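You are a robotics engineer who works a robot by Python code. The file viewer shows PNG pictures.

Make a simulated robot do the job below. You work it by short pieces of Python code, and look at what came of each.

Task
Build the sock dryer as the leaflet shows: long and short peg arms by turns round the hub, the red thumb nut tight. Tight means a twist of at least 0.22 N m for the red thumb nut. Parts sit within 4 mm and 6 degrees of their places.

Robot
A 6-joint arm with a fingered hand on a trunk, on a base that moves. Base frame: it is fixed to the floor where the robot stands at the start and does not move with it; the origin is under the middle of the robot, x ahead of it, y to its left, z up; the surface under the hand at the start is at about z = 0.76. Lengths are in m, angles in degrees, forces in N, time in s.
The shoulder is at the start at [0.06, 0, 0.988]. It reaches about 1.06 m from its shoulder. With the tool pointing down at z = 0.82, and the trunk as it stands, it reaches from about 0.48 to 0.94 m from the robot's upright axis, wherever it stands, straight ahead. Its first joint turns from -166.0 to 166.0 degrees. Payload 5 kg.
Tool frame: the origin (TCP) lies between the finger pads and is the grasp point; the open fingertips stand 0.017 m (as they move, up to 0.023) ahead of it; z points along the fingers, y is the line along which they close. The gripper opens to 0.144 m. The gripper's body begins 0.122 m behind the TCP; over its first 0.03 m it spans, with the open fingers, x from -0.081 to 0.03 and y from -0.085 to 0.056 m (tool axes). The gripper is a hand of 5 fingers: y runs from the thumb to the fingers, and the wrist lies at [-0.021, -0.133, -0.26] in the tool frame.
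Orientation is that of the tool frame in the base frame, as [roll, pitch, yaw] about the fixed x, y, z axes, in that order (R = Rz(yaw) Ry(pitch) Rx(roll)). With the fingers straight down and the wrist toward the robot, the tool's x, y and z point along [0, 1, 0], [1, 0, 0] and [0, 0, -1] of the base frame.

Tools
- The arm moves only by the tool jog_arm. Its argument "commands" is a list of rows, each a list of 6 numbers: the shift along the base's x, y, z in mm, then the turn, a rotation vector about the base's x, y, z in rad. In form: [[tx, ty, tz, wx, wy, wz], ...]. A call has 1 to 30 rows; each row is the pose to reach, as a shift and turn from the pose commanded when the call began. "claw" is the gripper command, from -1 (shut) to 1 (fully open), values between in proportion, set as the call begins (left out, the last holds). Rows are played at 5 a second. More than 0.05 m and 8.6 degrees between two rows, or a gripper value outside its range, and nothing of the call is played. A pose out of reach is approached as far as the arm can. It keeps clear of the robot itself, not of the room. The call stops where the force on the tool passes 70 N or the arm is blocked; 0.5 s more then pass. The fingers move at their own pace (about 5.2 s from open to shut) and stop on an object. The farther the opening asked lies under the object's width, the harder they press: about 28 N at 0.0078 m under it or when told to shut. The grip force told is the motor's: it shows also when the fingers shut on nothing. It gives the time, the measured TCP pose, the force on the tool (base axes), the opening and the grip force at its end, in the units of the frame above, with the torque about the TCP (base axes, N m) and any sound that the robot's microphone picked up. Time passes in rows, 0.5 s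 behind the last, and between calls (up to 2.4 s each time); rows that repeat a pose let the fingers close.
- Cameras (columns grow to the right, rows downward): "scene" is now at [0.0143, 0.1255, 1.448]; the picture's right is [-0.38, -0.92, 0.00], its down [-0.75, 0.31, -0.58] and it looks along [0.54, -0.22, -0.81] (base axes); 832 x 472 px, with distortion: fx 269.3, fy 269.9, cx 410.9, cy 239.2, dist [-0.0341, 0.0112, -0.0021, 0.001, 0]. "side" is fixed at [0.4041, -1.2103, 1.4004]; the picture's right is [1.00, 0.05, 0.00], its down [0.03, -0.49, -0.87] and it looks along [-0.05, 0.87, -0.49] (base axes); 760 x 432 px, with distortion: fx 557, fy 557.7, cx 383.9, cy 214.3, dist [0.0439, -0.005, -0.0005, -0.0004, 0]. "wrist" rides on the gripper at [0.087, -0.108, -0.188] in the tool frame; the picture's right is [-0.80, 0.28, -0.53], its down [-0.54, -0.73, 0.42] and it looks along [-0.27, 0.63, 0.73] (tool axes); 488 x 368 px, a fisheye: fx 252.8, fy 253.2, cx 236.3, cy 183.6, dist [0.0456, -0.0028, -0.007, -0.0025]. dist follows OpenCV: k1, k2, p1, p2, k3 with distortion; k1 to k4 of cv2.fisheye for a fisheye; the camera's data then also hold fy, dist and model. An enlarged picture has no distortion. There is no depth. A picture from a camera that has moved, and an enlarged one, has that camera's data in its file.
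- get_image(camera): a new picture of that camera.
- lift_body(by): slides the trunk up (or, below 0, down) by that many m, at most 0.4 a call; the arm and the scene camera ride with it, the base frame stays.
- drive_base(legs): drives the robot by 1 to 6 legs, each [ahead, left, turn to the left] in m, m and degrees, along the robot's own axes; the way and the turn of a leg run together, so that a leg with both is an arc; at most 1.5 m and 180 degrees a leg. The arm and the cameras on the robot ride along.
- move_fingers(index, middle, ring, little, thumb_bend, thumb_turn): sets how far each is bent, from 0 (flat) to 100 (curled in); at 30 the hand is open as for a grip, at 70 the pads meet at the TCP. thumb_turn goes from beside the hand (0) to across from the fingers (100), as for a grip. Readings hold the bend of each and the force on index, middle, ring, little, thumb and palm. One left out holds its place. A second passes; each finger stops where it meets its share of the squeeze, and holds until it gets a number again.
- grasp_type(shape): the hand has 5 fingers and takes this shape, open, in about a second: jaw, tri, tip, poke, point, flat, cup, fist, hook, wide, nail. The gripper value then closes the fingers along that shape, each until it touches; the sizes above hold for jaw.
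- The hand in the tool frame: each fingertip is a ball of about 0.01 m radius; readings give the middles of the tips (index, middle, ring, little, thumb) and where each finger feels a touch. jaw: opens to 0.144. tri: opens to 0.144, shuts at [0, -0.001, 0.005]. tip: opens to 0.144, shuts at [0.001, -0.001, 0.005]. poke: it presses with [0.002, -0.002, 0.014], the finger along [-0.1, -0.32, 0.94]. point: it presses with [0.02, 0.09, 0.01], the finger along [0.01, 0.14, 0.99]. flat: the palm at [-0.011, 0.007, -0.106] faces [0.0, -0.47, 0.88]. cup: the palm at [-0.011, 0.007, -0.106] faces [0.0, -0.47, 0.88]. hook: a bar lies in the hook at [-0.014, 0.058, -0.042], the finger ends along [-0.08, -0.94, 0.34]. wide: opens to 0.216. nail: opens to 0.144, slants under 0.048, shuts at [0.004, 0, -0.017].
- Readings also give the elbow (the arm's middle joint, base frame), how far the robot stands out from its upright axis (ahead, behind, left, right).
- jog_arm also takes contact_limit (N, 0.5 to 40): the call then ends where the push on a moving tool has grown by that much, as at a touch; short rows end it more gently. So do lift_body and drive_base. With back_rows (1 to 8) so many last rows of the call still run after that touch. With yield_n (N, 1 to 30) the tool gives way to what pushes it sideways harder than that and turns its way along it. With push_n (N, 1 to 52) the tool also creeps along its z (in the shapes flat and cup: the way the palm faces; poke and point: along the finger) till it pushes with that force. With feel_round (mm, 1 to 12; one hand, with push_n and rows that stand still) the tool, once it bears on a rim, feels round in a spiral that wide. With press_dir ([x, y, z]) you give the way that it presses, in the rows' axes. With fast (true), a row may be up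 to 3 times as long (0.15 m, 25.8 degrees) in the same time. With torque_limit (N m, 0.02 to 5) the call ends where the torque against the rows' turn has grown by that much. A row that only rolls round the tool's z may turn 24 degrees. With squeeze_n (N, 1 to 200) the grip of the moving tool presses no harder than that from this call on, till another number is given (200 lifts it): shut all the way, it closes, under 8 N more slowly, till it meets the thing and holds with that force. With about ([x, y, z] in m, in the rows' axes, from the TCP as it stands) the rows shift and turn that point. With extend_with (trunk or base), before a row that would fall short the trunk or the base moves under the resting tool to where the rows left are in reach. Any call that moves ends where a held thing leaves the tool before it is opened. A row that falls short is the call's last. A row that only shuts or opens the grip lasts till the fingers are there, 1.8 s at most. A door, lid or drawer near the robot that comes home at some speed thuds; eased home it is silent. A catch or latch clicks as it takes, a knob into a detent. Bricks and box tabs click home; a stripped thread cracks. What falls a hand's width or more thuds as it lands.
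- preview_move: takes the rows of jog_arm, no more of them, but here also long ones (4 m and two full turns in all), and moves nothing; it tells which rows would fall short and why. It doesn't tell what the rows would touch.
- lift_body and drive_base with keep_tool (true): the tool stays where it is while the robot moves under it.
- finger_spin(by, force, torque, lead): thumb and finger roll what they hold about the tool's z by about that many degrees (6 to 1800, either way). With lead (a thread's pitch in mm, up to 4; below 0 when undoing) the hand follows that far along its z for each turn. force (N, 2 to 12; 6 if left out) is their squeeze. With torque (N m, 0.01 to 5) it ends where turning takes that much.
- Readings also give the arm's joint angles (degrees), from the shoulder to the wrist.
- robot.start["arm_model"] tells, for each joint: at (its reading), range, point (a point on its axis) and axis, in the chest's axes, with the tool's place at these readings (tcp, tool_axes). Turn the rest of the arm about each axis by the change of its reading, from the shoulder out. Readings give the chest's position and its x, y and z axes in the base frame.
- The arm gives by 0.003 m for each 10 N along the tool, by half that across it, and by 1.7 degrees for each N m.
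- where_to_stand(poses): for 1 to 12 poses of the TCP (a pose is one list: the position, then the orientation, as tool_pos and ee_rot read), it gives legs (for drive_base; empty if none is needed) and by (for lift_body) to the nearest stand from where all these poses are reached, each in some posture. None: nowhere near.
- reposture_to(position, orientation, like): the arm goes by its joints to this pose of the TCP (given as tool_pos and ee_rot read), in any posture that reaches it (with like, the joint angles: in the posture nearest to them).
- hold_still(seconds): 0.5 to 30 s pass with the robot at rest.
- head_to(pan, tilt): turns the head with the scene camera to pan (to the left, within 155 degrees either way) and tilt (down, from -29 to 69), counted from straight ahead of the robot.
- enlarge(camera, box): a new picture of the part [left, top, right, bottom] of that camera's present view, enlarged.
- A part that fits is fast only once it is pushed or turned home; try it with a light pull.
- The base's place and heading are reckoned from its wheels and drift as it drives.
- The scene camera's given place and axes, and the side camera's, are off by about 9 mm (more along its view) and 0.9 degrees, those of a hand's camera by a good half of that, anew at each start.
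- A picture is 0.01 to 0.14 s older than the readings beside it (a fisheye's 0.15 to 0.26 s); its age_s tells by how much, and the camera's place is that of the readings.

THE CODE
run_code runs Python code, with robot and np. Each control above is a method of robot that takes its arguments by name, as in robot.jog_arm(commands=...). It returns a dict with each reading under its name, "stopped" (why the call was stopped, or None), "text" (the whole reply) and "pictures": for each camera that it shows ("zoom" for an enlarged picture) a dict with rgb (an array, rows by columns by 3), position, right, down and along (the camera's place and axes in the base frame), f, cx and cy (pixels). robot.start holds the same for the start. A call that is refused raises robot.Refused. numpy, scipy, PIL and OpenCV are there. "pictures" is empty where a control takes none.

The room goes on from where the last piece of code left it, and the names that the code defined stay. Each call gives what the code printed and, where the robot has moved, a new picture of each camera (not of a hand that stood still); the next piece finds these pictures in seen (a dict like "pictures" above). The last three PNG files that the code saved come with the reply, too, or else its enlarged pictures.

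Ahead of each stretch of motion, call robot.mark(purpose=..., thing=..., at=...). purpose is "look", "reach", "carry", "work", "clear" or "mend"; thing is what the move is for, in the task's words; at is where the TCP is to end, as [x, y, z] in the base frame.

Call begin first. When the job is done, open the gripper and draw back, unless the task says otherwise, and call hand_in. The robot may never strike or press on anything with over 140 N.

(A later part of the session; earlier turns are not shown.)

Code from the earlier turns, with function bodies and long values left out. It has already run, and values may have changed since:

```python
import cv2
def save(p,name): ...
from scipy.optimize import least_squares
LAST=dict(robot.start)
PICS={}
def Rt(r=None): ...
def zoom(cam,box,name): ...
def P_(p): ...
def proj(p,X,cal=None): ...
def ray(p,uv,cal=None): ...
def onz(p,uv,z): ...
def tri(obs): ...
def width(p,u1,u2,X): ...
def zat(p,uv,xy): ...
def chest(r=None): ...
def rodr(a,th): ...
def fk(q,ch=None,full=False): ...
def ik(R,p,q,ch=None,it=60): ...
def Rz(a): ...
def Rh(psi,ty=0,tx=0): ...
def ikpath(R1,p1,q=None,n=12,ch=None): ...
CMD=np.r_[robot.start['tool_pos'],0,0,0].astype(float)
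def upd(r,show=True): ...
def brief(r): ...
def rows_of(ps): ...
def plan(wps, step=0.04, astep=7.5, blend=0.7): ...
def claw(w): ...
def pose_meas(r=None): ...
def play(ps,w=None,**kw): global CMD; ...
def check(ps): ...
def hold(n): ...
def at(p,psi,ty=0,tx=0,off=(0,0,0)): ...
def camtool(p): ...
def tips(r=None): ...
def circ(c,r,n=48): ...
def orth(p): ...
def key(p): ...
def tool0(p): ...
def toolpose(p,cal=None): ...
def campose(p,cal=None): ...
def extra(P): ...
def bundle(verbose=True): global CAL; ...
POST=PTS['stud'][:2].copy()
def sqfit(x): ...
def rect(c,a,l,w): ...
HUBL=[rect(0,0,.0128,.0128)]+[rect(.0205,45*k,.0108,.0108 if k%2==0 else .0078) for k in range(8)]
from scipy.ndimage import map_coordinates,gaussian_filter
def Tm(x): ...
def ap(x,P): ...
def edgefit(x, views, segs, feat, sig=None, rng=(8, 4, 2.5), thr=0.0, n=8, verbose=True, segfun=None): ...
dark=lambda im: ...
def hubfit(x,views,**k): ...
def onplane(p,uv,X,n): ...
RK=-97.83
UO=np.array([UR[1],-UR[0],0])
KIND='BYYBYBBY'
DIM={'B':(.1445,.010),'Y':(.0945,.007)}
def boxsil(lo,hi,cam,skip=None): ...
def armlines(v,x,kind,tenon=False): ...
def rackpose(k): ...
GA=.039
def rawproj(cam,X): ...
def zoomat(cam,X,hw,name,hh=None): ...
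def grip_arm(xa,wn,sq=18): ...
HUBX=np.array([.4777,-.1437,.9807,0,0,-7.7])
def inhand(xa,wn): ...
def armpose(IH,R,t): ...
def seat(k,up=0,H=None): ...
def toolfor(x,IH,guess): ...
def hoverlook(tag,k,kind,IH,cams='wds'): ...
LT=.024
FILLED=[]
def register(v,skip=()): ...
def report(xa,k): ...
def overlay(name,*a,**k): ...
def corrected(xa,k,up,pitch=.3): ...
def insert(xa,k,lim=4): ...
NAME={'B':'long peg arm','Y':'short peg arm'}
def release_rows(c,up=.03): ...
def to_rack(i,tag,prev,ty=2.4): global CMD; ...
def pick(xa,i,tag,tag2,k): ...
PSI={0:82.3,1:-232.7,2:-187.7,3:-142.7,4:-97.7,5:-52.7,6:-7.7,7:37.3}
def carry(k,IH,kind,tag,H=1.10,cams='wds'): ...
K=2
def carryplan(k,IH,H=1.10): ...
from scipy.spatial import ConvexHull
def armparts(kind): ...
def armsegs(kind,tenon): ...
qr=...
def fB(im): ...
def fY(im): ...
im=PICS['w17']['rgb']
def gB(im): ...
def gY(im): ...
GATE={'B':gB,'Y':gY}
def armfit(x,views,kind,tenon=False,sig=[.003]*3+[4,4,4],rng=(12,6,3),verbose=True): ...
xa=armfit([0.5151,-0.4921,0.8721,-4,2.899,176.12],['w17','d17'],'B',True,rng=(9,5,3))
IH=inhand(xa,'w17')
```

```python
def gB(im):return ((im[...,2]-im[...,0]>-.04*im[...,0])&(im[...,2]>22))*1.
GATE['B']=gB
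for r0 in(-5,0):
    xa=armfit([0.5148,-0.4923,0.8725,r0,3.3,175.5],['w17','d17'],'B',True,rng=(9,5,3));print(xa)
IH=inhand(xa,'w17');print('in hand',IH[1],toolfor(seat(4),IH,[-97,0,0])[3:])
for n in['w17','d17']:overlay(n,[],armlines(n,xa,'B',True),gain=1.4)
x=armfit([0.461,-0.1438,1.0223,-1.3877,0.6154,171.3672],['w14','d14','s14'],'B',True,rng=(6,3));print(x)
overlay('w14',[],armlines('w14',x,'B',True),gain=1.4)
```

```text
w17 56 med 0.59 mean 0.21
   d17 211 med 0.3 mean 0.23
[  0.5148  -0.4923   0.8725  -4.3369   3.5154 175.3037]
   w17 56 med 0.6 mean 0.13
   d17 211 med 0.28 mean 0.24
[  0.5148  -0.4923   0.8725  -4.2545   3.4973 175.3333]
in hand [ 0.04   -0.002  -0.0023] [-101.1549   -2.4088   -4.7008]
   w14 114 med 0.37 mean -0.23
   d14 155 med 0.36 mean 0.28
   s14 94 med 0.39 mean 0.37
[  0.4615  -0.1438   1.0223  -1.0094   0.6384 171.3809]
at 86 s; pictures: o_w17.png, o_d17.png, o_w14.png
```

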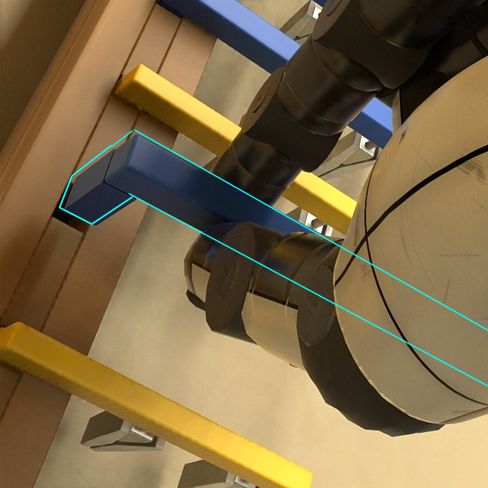

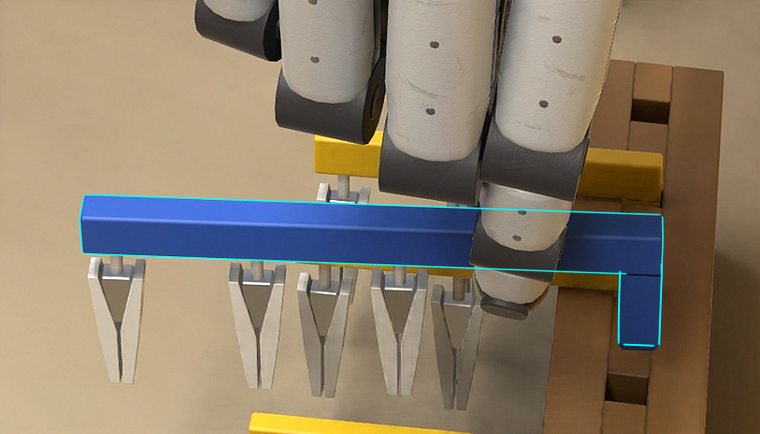

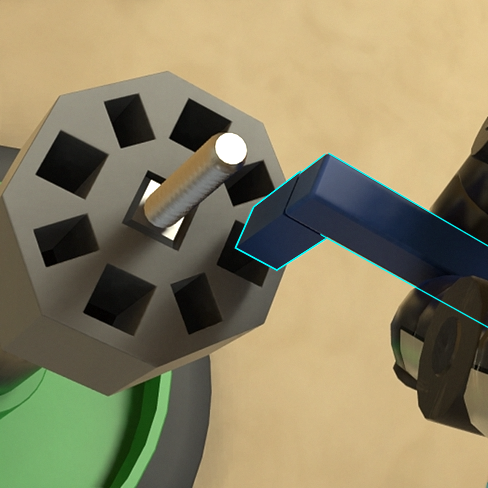

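```python
xa[3]=-3.0;IH=inhand(xa,'w17')
r=upd(robot.lift_body(by=.12),False);CMD[2]+=.12;brief(r);print(r['chest position'])
def carryplan(k,IH,H=1.095):
    h=toolfor(seat(k,LT+.007),IH,[PSI[k],0,0]);c=CMD.copy();print(h)
    a=c.copy();a[2]=max(.925,c[2]+.001);b=c+(h-c)*.35;b[:2]=c[:2]+(h[:2]-c[:2])*.1;b[2]=H;e=h.copy();e[2]=H
    ps=plan([(a,.028),b,e,(h+[0,0,.015,0,0,0],.025),(h,.008)],step=.04)
    qs=check(ps);print(qs.min(0).round(0),qs.max(0).round(0));return ps
def okpath(ps):
    idx=np.unique(np.linspace(0,len(ps)-1,min(30,len(ps))).round().astype(int))
    t=robot.preview_move(commands=rows_of(ps[idx]))['text'];print(t.split('\n')[0]);return t.startswith('every row')
def measure(tag,k,kind,IH,cams='wds',tenon=True,rng=(18,9,5,3)):
    names,xa=hoverlook(tag,k,kind,IH,cams);good=[]
    for n in names:
        try:register(n,[k]);good.append(n)
        except Exception as e:print('no reg',n,e)
    try:xa=armfit(xa,good,kind,tenon,rng=rng);report(xa,k)
    except Exception as e:print('no fit',e)
    for n in names:overlay(n,[],armlines(n,xa,kind,tenon)+([ap(HUBX,L) for L in HUBL] if tenon else []),gain=1.4)
    return names,xa
ps=carryplan(K,IH)
if okpath(ps):
    r=play(ps);names,xa=measure('18',K,'B',IH)
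```

```text
stopped None pos [ 0.4742 -0.4883  0.9863] err mm [-1.5 -0.4 -2.4] deg [-0.1   0.01 -0.07] F [-0.9, 0.2, 0.1] T [0.0, -0.02, 0.01] w 0.0053 gf 18.0 [16.7, 0.1, 0.0, 0.0, 16.7, 0.0]
    touch: [[0.0036, 0.003, 0.0057], -, -, -, [0.0022, -0.0047, 0.0034]]
[0.0016, -0.0008, 1.1084]
[   0.4854   -0.0887    1.0233 -191.1014   -2.4838   -3.4474]
20 rows ok True max dq [ 3.  1.  0.  5.  6. 10.  8.] end [ 10.  26.   0.  88. -48. 135. 129.]
[ 10.  21.   0.  80. -75.  57.  72.] [ 40.  26.   0.  98. -48. 154. 129.]
every row is in reach
stopped None pos [ 0.4846 -0.089   1.0228] err mm [-0.8 -0.3 -0.5] deg [-0.07  0.07  0.  ] F [0.5, 0.1, -0.1] T [-0.01, 0.0, 0.0] w 0.0045 gf 18.1 [16.7, 0.1, 0.0, 0.0, 16.6, 0.0]
    touch: [[0.0032, 0.0047, 0.0061], -, -, -, [0.0021, -0.0059, 0.0036]]
    joints allow a turn about the tool's z of: [40.0, -160.0]
   w18 215 med 0.46 mean -0.01
   reg w18 [ 3.2 -8. ] -7.66
   d18 198 med 0.73 mean 0.17
   reg d18 [-3.7 -2. ] -7.64
   s18 115 med 0.75 mean -0.02
   reg s18 [-0.  -0.2] -7.67
   w18 110 med 0.43 mean -0.17
   d18 153 med 0.32 mean 0.19
   s18 147 med 0.25 mean -0.05
arm [ 0.4793 -0.1281  1.022   0.5485 -0.2116 80.5532] 
 tip-socket mm [-0.67  0.43  5.27] in socket axes [0.34 0.72 5.27] yaw err -1.75
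at 93 s; pictures: scene, wrist, side, o_w18.png, o_d18.png, o_s18.png
```

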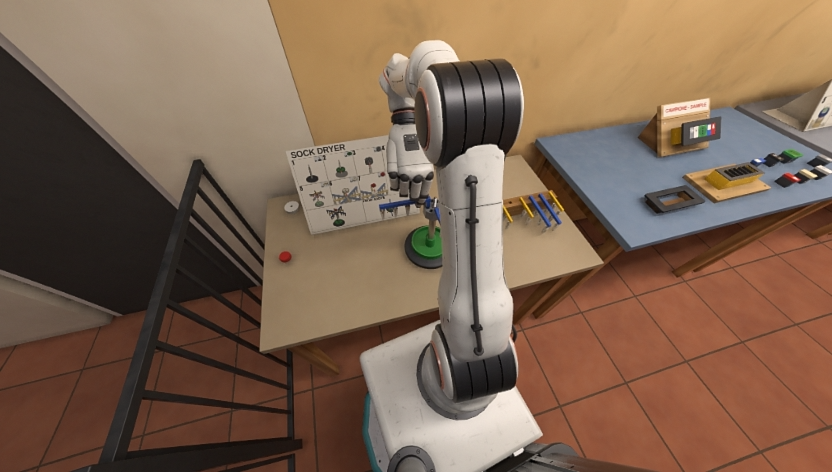

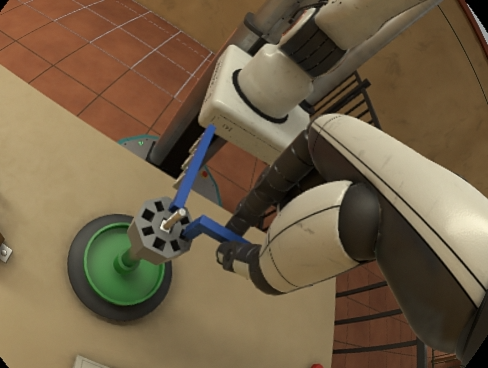

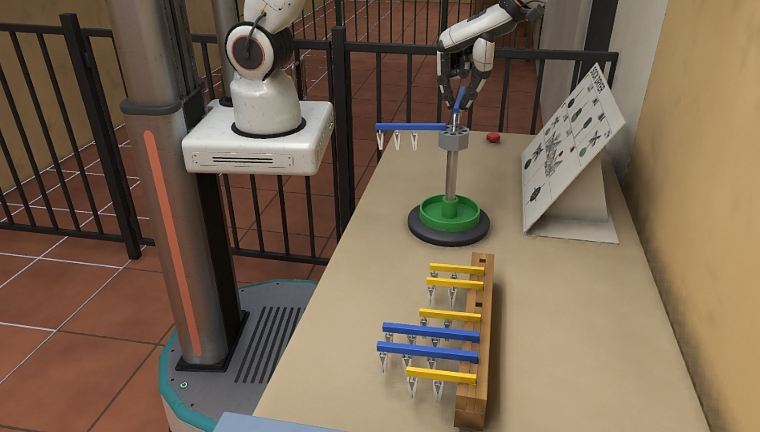

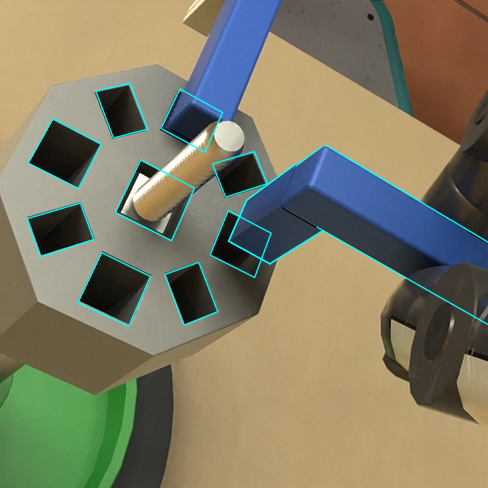

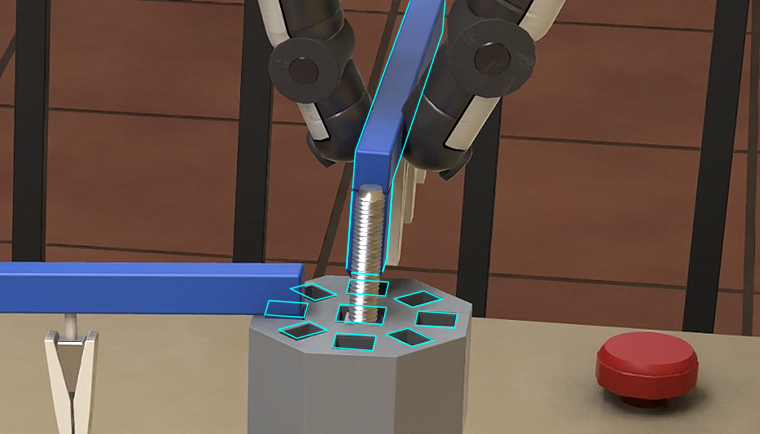

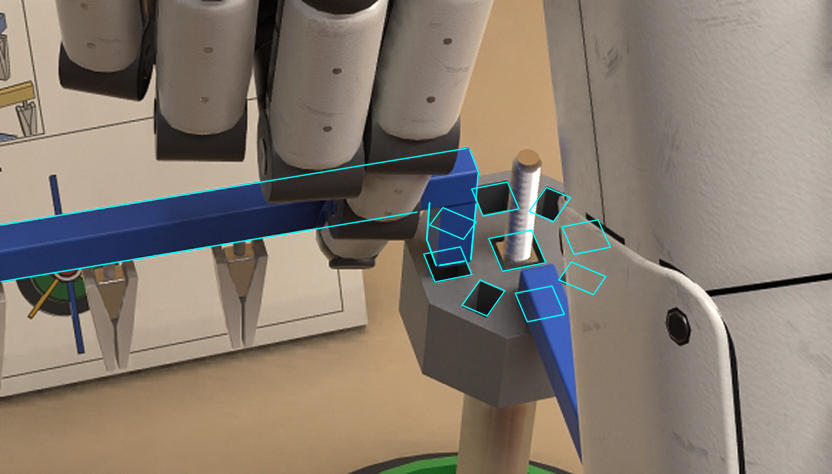

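```python
def do_insert(xa,k,kind,tag,tag2,cams='wds',lim=4):
    z0=LAST['tool_pos'][2];IH=inhand(xa,'w'+tag)
    r=insert(xa,k,lim);print('left',xa[2]-seat(k)[2]-(z0-r['tool_pos'][2]))
    return measure(tag2,k,kind,IH,cams,False,rng=(12,6,3))
names,xa=do_insert(xa,K,'B','18','19')
```

```text
stopped None pos [ 0.4848 -0.0876  0.9942] err mm [0.1 1.1 1.6] deg [ 0.34  0.16 -0.16] F [0.1, 0.8, -0.2] T [-0.02, 0.0, 0.05] w 0.005 gf 17.6 [16.8, 0.0, 0.1, 0.0, 17.3, 0.1]
    touch: [[0.0028, 0.0036, 0.0057], -, -, -, [0.0035, -0.0068, 0.0039]]
    joints allow a turn about the tool's z of: [40.0, -160.0]
left 0.0006526581136053755
   w19 198 med 0.71 mean 0.07
   reg w19 [ 6.  -4.5] -7.65
   d19 200 med 0.69 mean 0.12
   reg d19 [-3.7 -1.9] -7.64
   s19 109 med 0.69 mean -0.02
   reg s19 [0.2 0.1] -7.69
   w19 39 med 0.56 mean 0.26
   d19 111 med 0.47 mean 0.04
   s19 114 med 0.24 mean 0.16
arm [ 0.4796 -0.1282  0.9936  1.0319  0.6735 81.5601] 
 tip-socket mm [ -0.79  -0.22 -23.16] in socket axes [ -0.32   0.75 -23.16] yaw err -0.74
at 96 s; pictures: scene, wrist, side, o_w19.png, o_d19.png, o_s19.png
```

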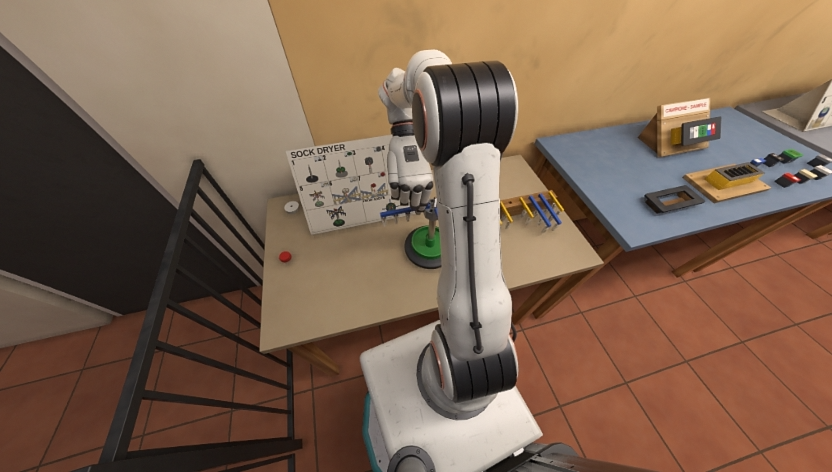

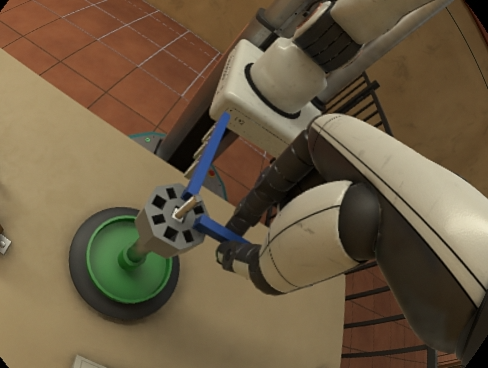

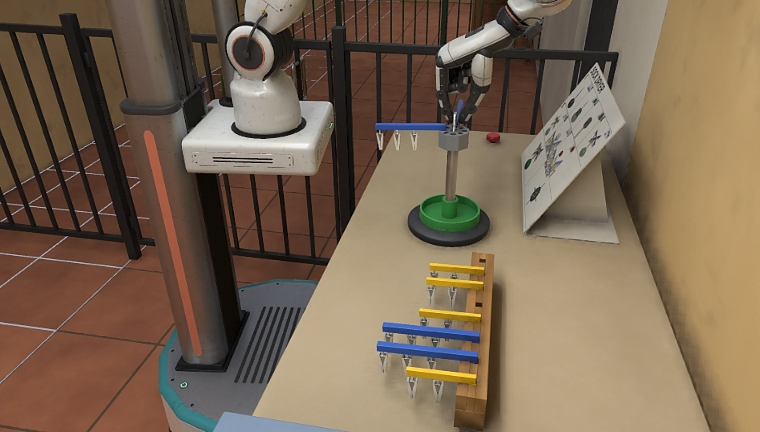

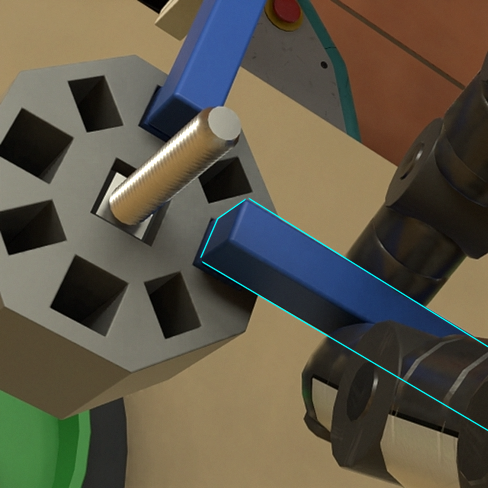

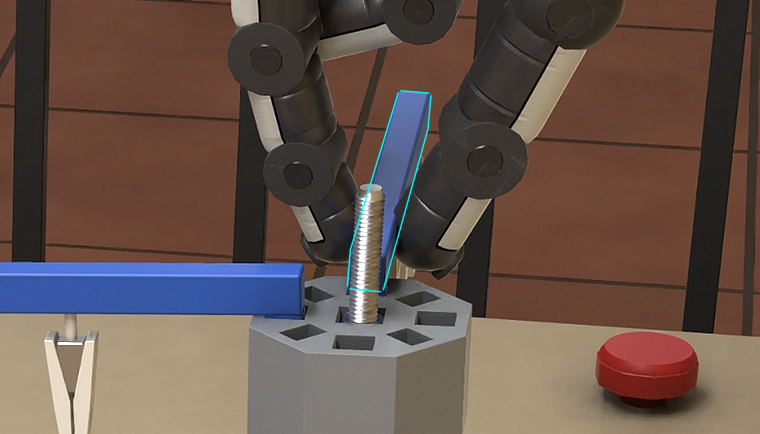

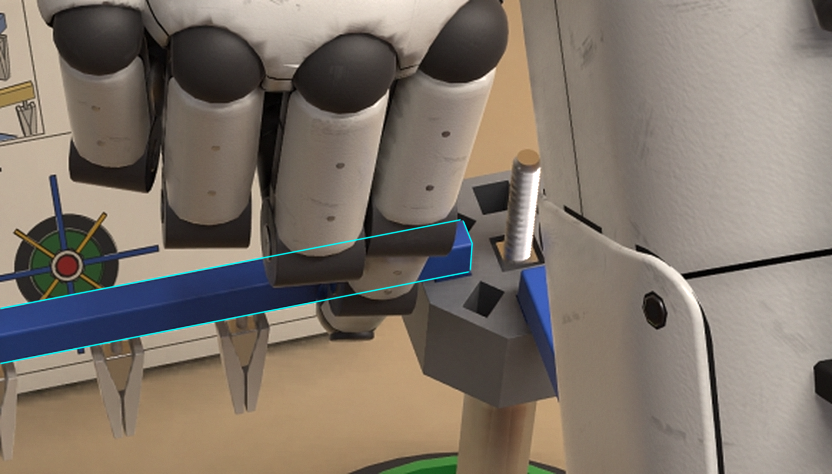

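```python
FILLED.append(K)
def pick(xa,i,tag,tag2,k,sq=18):
    kind=KIND[i];r=grip_arm(xa,'w'+tag,sq)
    if r['stopped'] or min(r['finger forces'][0],r['finger forces'][4])<5:raise Exception('check grip')
    c=CMD.copy();z0=LAST['tool_pos'][2]
    robot.mark(purpose='carry',thing=NAME[kind],at=list(ap(seat(k),[GA,0,-.001])))
    r=play([c+[0,0,dz,0,-1.6*min(1,dz/.006),0] for dz in(.002,.006,.011,.016,.021,.026,.031,.036)],contact_limit=8)
    xa=xa.copy();xa[2]+=LAST['tool_pos'][2]-z0;xa[4]=2;xa[5]+=2;gp=ap(xa,[GA,0,-.006])
    zoomat('wrist',gp,65,'w'+tag2);zoomat('side',gp+UO*.03,60,'d'+tag2);names=['w'+tag2,'d'+tag2]
    xa=armfit(xa,names,kind,True,rng=(30,14,7,3));print(xa,LAST['fingertips'])
    for n in names:overlay(n,[],armlines(n,xa,kind,True),gain=1.4)
    IH=inhand(xa,'w'+tag2);print('in hand',IH[1],toolfor(seat(4),IH,[-97,0,0])[3:])
    if r['stopped']:raise Exception('check lift')
    return xa,IH
xa=to_rack(5,'20','B')
assert np.abs((xa-rackpose(5))[:3]).max()<.0025 and abs(xa[5]-rackpose(5)[5])<1.5
K=0
xa,IH=pick(xa,5,'20','21',K)
```

```text
stopped None pos [ 0.4845 -0.0891  1.0144] err mm [-0.2 -0.4 -0.2] deg [ 0.13  0.1  -0.16] F [0.4, -0.2, 1.0] T [-0.04, 0.03, -0.05] w 0.0202 gf 0.1 [0.0, 0.0, 0.0, 0.0, 0.1, 0.1]
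    joints allow a turn about the tool's z of: [50.0, -160.0]
22 rows ok True max dq [4. 3. 0. 1. 5. 9. 7.] end [ 48.  38.   0.  93. -64.  38.  83.]
stopped None pos [ 0.4627 -0.5714  0.8556] err mm [-1.2 -0.9 -1.4] deg [ 0.09 -0.11  0.03] F [-0.1, -0.1, 0.2] T [0.01, 0.02, 0.04] w 0.0201 gf 0.0 [0.1, 0.1, 0.1, 0.0, 0.0, 0.0]
    joints allow a turn about the tool's z of: [80.0, -30.0]
   w20 41 med 0.18 mean 0.18
   d20 155 med 0.24 mean 0.24
[  0.5031  -0.5764   0.8349   0.0268   2.3002 172.2526] [-0.     -0.0016  0.0013  0.0268 -0.0998  0.0826]
move [ 0.0011 -0.0004 -0.0236]
stopped None pos [ 0.4651 -0.5703  0.8336] err mm [0.1 0.6 0.2] deg [ 0.09 -0.11  0.03] F [-0.4, 0.1, 0.4] T [-0.01, -0.01, -0.01] w 0.0201 gf 0.2 [0.1, 0.0, 0.0, 0.0, 0.0, 0.0]
    joints allow a turn about the tool's z of: [80.0, -30.0]
stopped None pos [ 0.4649 -0.5706  0.8332] err mm [-0.1  0.3 -0.2] deg [-0.01 -0.1   0.03] F [0.0, -1.4, -0.6] T [-0.02, -0.01, -0.05] w 0.0062 gf 18.2 [18.1, 0.1, 0.0, 0.1, 16.3, 0.0]
    mean force: [-0.09, -0.68, 0.02]
    touch: [[0.0015, 0.0036, 0.0067], -, -, -, [0.0004, -0.0068, 0.0043]]
    joints allow a turn about the tool's z of: [80.0, -30.0]
[[0.0018, 0.0098, 0.006], [-0.0122, -0.0037, -0.0814], [-0.0347, -0.0081, -0.0917], [-0.0523, -0.0075, -0.0997], [0.0004, -0.0147, 0.0034]]
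stopped None pos [ 0.4632 -0.5706  0.8691] err mm [-1.8  0.3 -0.3] deg [ 0.15  0.38 -0.17] F [1.0, 0.2, 0.5] T [0.0, -0.01, -0.01] w 0.0063 gf 18.1 [17.0, 0.1, 0.0, 0.1, 16.9, 0.0]
    touch: [[0.0012, 0.0029, 0.0051], -, -, -, [-0.001, -0.0074, 0.004]]
    joints allow a turn about the tool's z of: [80.0, -30.0]
   w21 53 med 0.31 mean 0.12
   d21 194 med 0.22 mean 0.21
[  0.5032  -0.5722   0.8703  -2.3066   1.2952 175.2151] [[0.0018, 0.0098, 0.006], [-0.012, -0.0035, -0.0825], [-0.0362, -0.007, -0.0926], [-0.0536, -0.0074, -0.0999], [0.0004, -0.0147, 0.0034]]
in hand [ 0.0402 -0.0035 -0.0014] [-100.9722   -0.7176   -2.2822]
at 109 s; pictures: scene, wrist, side, d21.png, o_w21.png, o_d21.png
```

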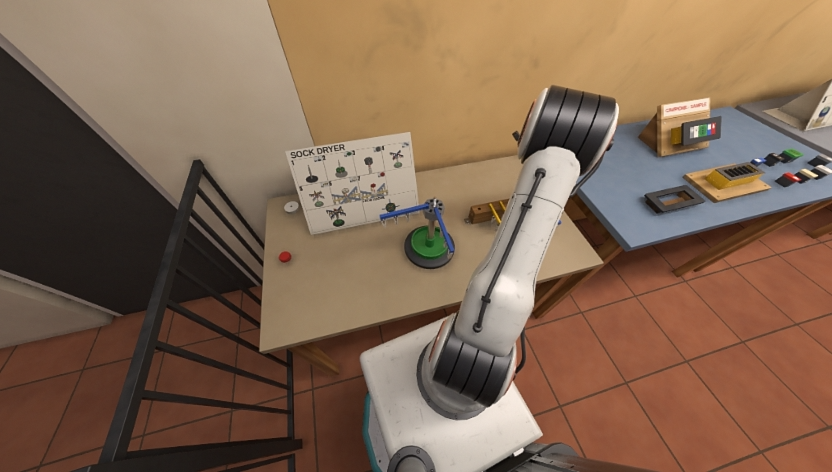

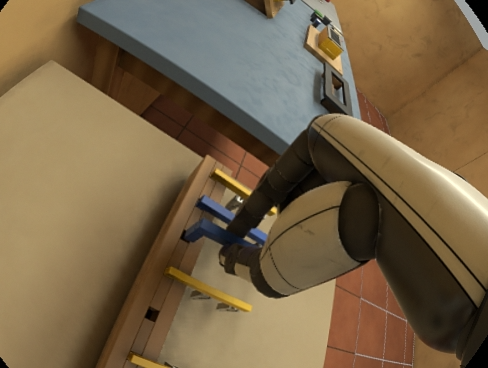

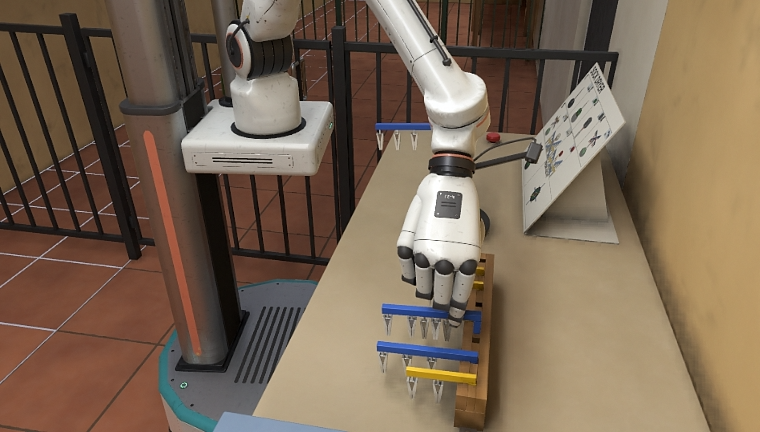

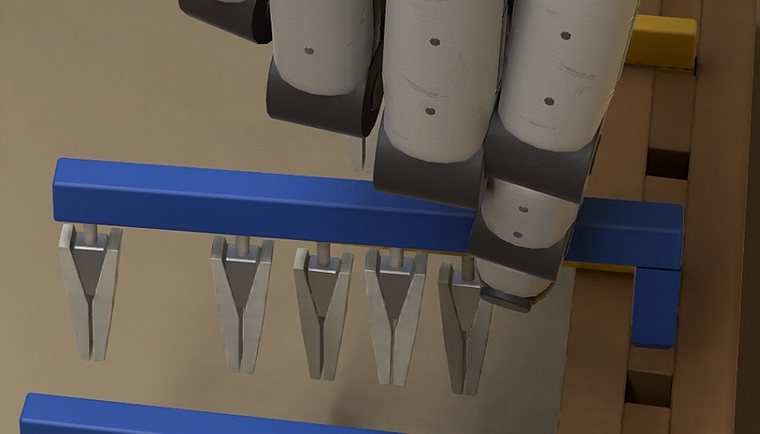

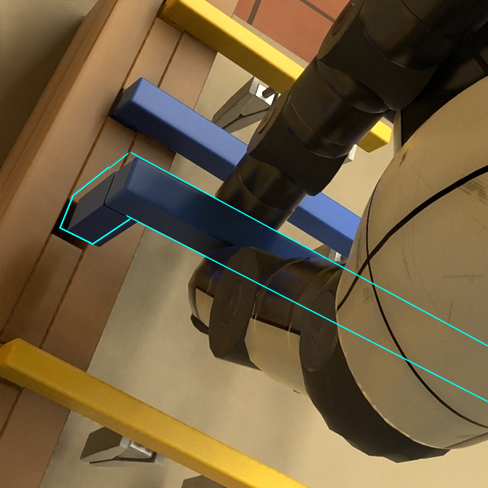

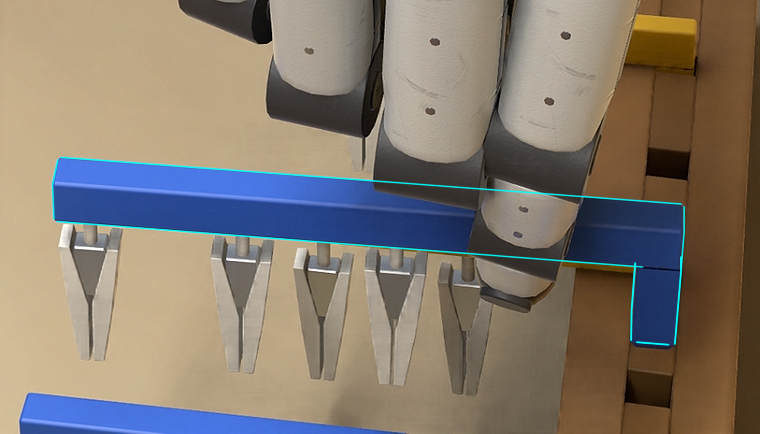

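```python
def carryplan(k,IH,H=1.095):
    h=toolfor(seat(k,LT+.007),IH,[PSI[k],0,0]);c=CMD.copy();print(h)
    a=c.copy();a[2]=max(.925,c[2]+.001);b=c+(h-c)*.28;b[:2]=c[:2]+(h[:2]-c[:2])*.1;b[2]=H;e=h.copy();e[2]=H
    ps=plan([(a,.028),b,e,(h+[0,0,.015,0,0,0],.025),(h,.008)],step=.04,astep=8.3)
    qs=check(ps);print(qs.min(0).round(0),qs.max(0).round(0));assert np.abs(np.diff(qs,axis=0)).max()<25
    return ps
ps=carryplan(K,IH)
if okpath(ps):
    r=play(ps);names,xa=measure('22',K,'B',IH)
```

```text
[ 0.5332 -0.1499  1.0229 79.0279 -0.7176 -2.2822]
30 rows ok True max dq [ 3.  4.  0.  2. 12.  5. 19.] end [  32.   21.    0.   95.    7.   98. -153.]
[  32.   10.    0.   91.  -62.   34. -153.] [ 56.  37.   0.  99.  22. 106.  78.]
every row is in reach
stopped None pos [ 0.5337 -0.1503  1.0217] err mm [ 0.5 -0.4 -1.2] deg [-0.    0.43 -0.13] F [0.0, -0.8, -0.6] T [-0.01, 0.04, 0.0] w 0.0055 gf 18.3 [16.7, 0.0, 0.0, 0.1, 16.7, 0.0]
    touch: [[0.0027, 0.0036, 0.0061], -, -, -, [0.0014, -0.0067, 0.0038]]
    joints allow a turn about the tool's z of: [80.0, -20.0]
   w22 177 med 0.55 mean 0.01
   reg w22 [-0.8 -3.1] -7.61
   d22 128 med 0.57 mean 0.05
   reg d22 [-3.7 -1.8] -7.71
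   s22 170 med 0.56 mean 0.03
   reg s22 [-0.8 -0.7] -7.64
   w22 108 med 0.25 mean -0.03
   d22 165 med 0.27 mean 0.02
   s22 117 med 0.42 mean -0.03
arm [ 0.4942 -0.1452  1.0222 -2.9677  0.58   -7.1353] 
 tip-socket mm [ 0.58 -1.15  5.48] in socket axes [ 0.73 -1.06  5.48] yaw err 0.56
at 116 s; pictures: scene, wrist, side, o_w22.png, o_d22.png, o_s22.png
```

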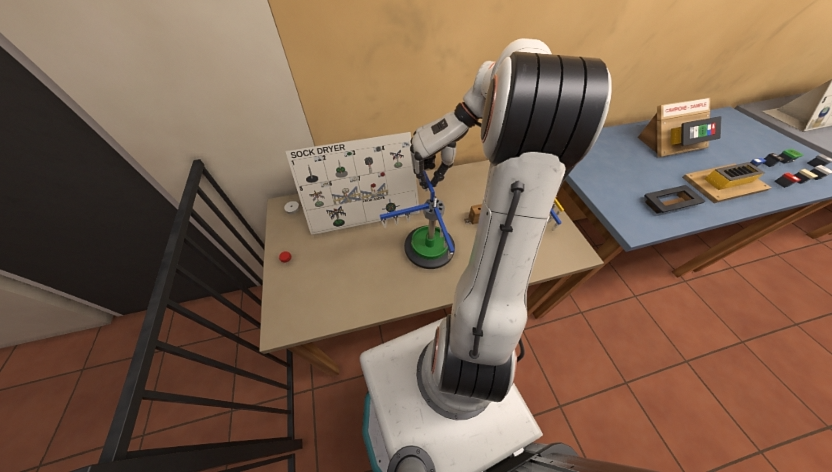

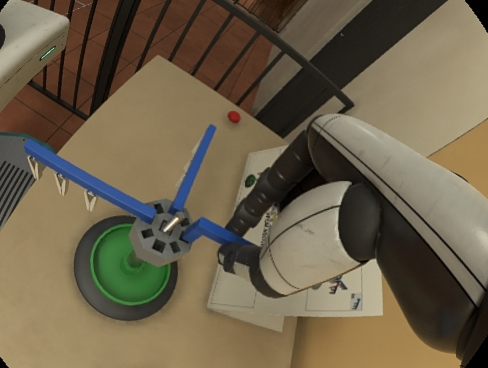

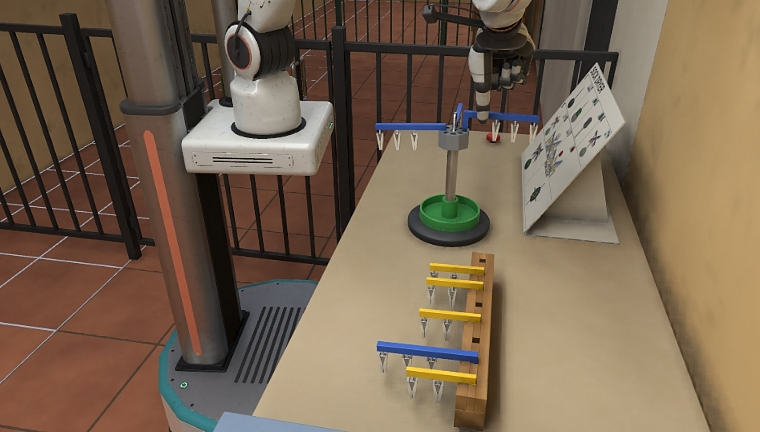

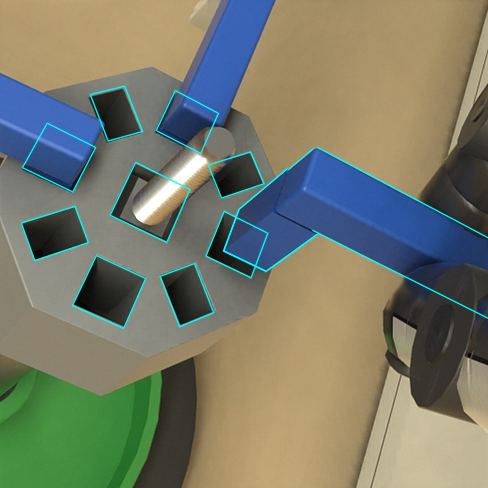

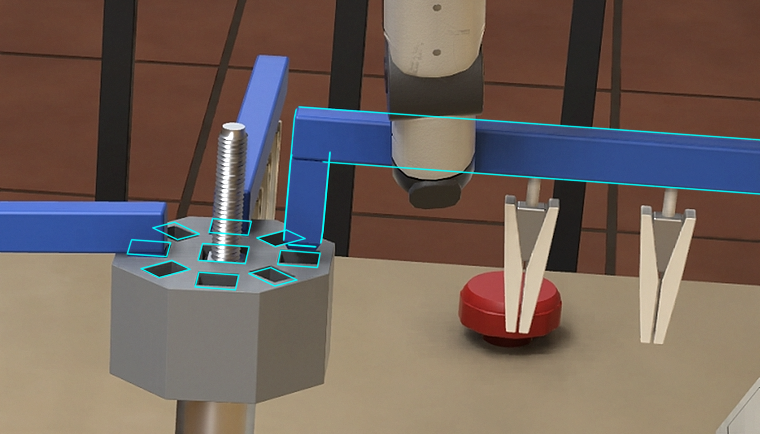

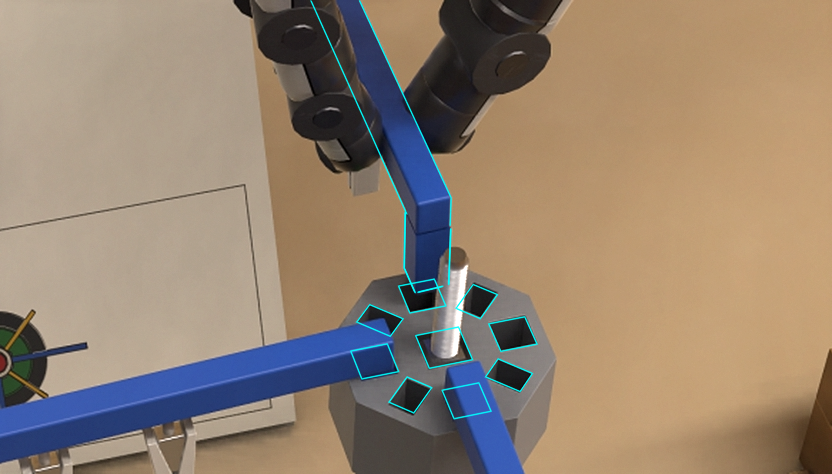

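```python
def near(xa,k,kind,tag,tag2,cams='wds'):
    IH=inhand(xa,'w'+tag);g=corrected(xa,k,LT+.0025);r=play([CMD+(g-CMD)*.6,g],contact_limit=4)
    return measure(tag2,k,kind,IH,cams,True,rng=(12,6,3))
def offs(xa,k):return (ap(xa,[.005,0,-.012-LT])-ap(seat(k),[.005,0,-.012]))
names,xa=near(xa,K,'B','22','23')
if np.linalg.norm(offs(xa,K)[:2])<.002 and np.abs(xa[3:5]).max()<1.5:
    names,xa=do_insert(xa,K,'B','23','24')
```

```text
stopped None pos [ 0.5328 -0.1516  1.0194] err mm [ 0.8 -0.7 -0.7] deg [-0.04  0.11  0.2 ] F [0.3, 0.7, -0.2] T [0.02, 0.0, 0.0] w 0.0055 gf 18.3 [16.4, 0.0, 0.1, 0.1, 16.3, 0.0]
    touch: [[0.003, 0.0037, 0.0043], -, -, -, [0.0024, -0.0058, 0.0048]]
    joints allow a turn about the tool's z of: [90.0, -10.0]
   w23 179 med 0.49 mean 0.0
   reg w23 [-1.9 -0.9] -7.61
   d23 122 med 0.55 mean 0.02
   reg d23 [-3.7 -1.7] -7.71
   s23 172 med 0.54 mean -0.04
   reg s23 [-0.9 -0.6] -7.64
   w23 104 med 0.84 mean -0.11
   d23 148 med 0.31 mean 0.13
   s23 90 med 0.33 mean -0.17
arm [  0.4936  -0.1434   1.0191  -1.5386   0.7005 -12.5034] 
 tip-socket mm [-0.17  1.16  2.33] in socket axes [-0.32  1.13  2.33] yaw err -4.8
at 117 s; pictures: scene, wrist, side, o_w23.png, o_d23.png, o_s23.png
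```

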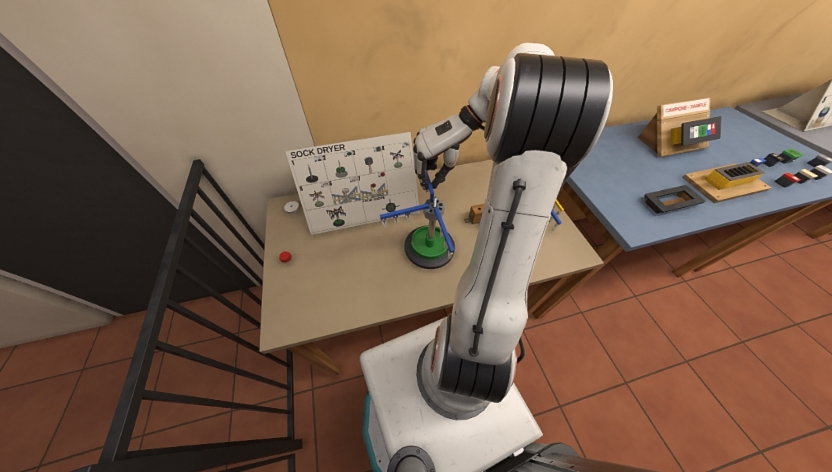

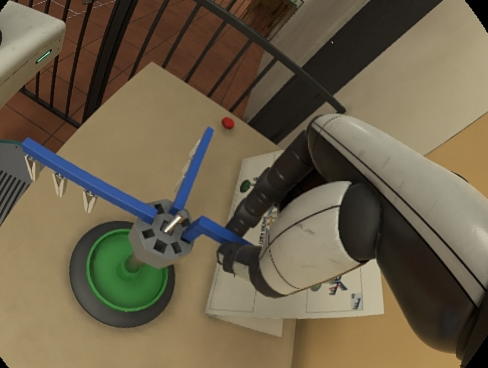

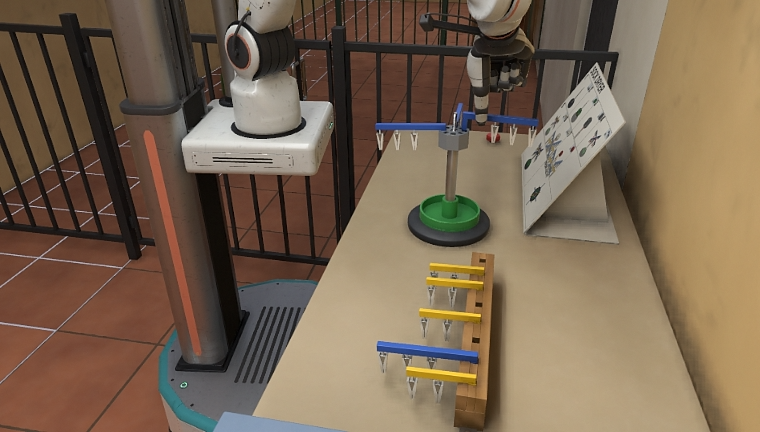

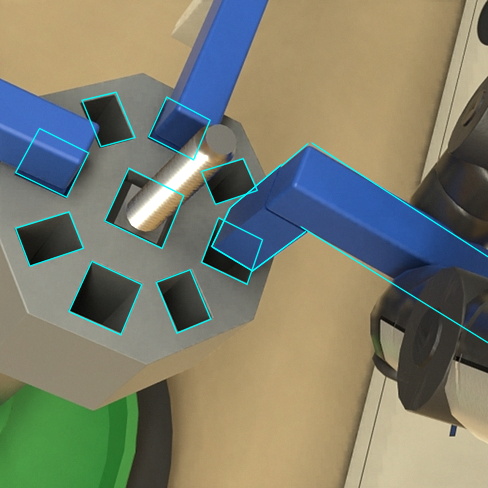

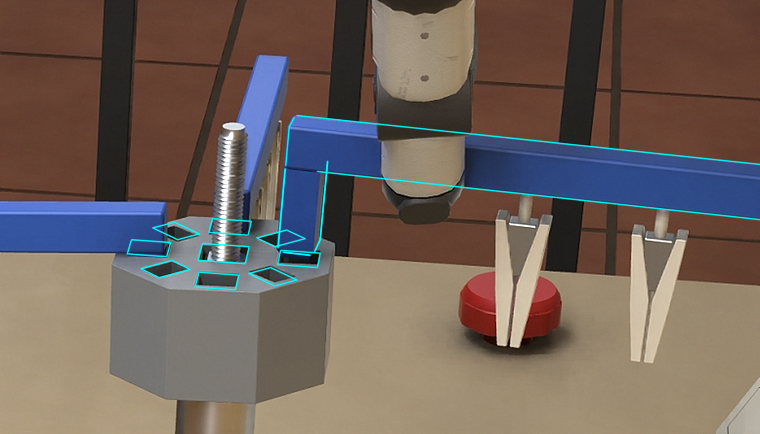

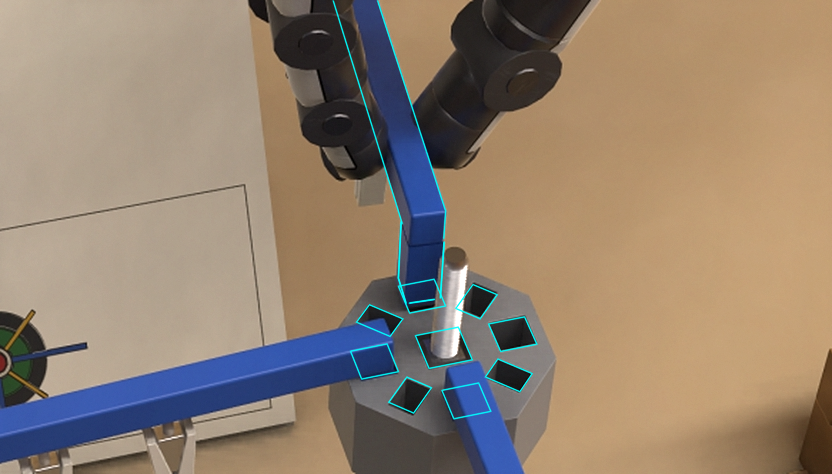

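```python
IH=inhand(xa,'w23')
names,xa=measure('23b',K,'B',IH,rng=(25,12,6,3))
```

```text
w23b 178 med 0.5 mean 0.0
   reg w23b [-1.9 -0.8] -7.61
   d23b 123 med 0.53 mean 0.02
   reg d23b [-3.7 -1.7] -7.71
   s23b 172 med 0.54 mean -0.05
   reg s23b [-0.9 -0.6] -7.64
   w23b 103 med 0.82 mean -0.12
   d23b 147 med 0.3 mean 0.13
   s23b 88 med 0.3 mean -0.07
arm [  0.4936  -0.1433   1.0191  -1.6315   0.7126 -12.5097] 
 tip-socket mm [-0.18  1.12  2.35] in socket axes [-0.33  1.08  2.35] yaw err -4.81
at 117 s; pictures: o_w23b.png, o_d23b.png, o_s23b.png
```

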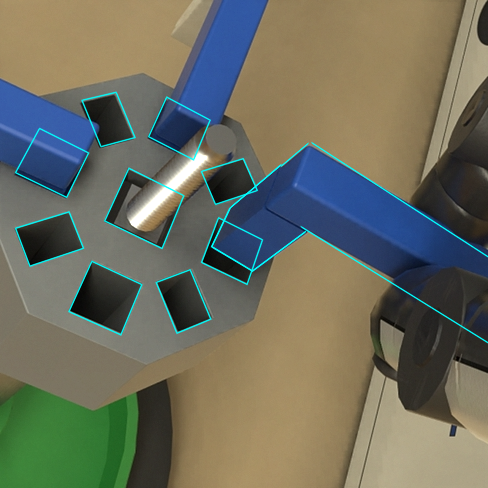

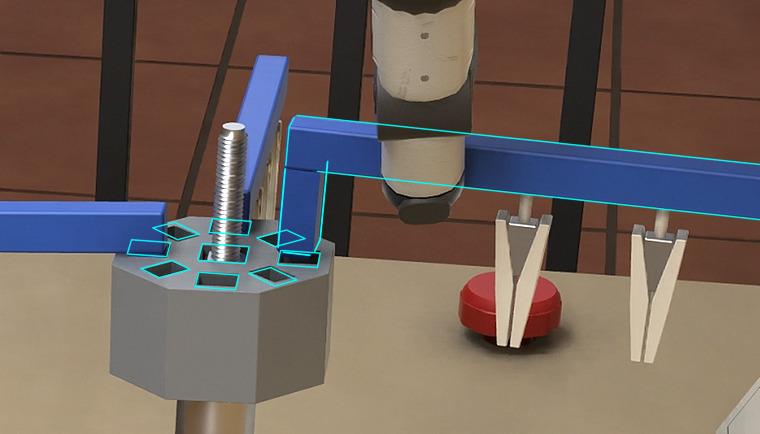

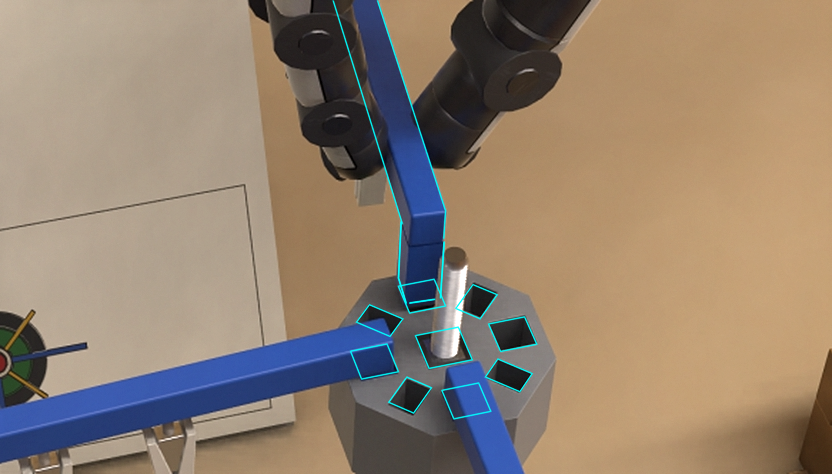

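```python
r=upd(robot.hold_still(seconds=.5),False);print(r['fingertips'])
names,xa=measure('23c',K,'B',IH,rng=(25,12,6,3))
```

```text
[[0.0036, 0.0106, 0.0065], [-0.012, -0.0035, -0.0825], [-0.0359, -0.0067, -0.0929], [-0.0533, -0.0078, -0.1009], [0.0034, -0.014, 0.0032]]
   w23c 175 med 0.51 mean 0.02
   reg w23c [ 2.  -5.6] -7.61
   d23c 123 med 0.53 mean 0.02
   reg d23c [-3.7 -1.7] -7.71
   s23c 169 med 0.57 mean 0.03
   reg s23c [-0.7 -0.7] -7.64
   w23c 99 med 1.31 mean -0.66
   d23c 136 med 0.44 mean 0.43
   s23c 106 med 0.64 mean 0.01
arm [  0.4929  -0.1424   1.0187  -0.4893  -0.2579 -15.6418] 
 tip-socket mm [-0.27  2.32  2.05] in socket axes [-0.58  2.26  2.05] yaw err -7.94
at 118 s; pictures: scene, wrist, side, o_w23c.png, o_d23c.png, o_s23c.png
```

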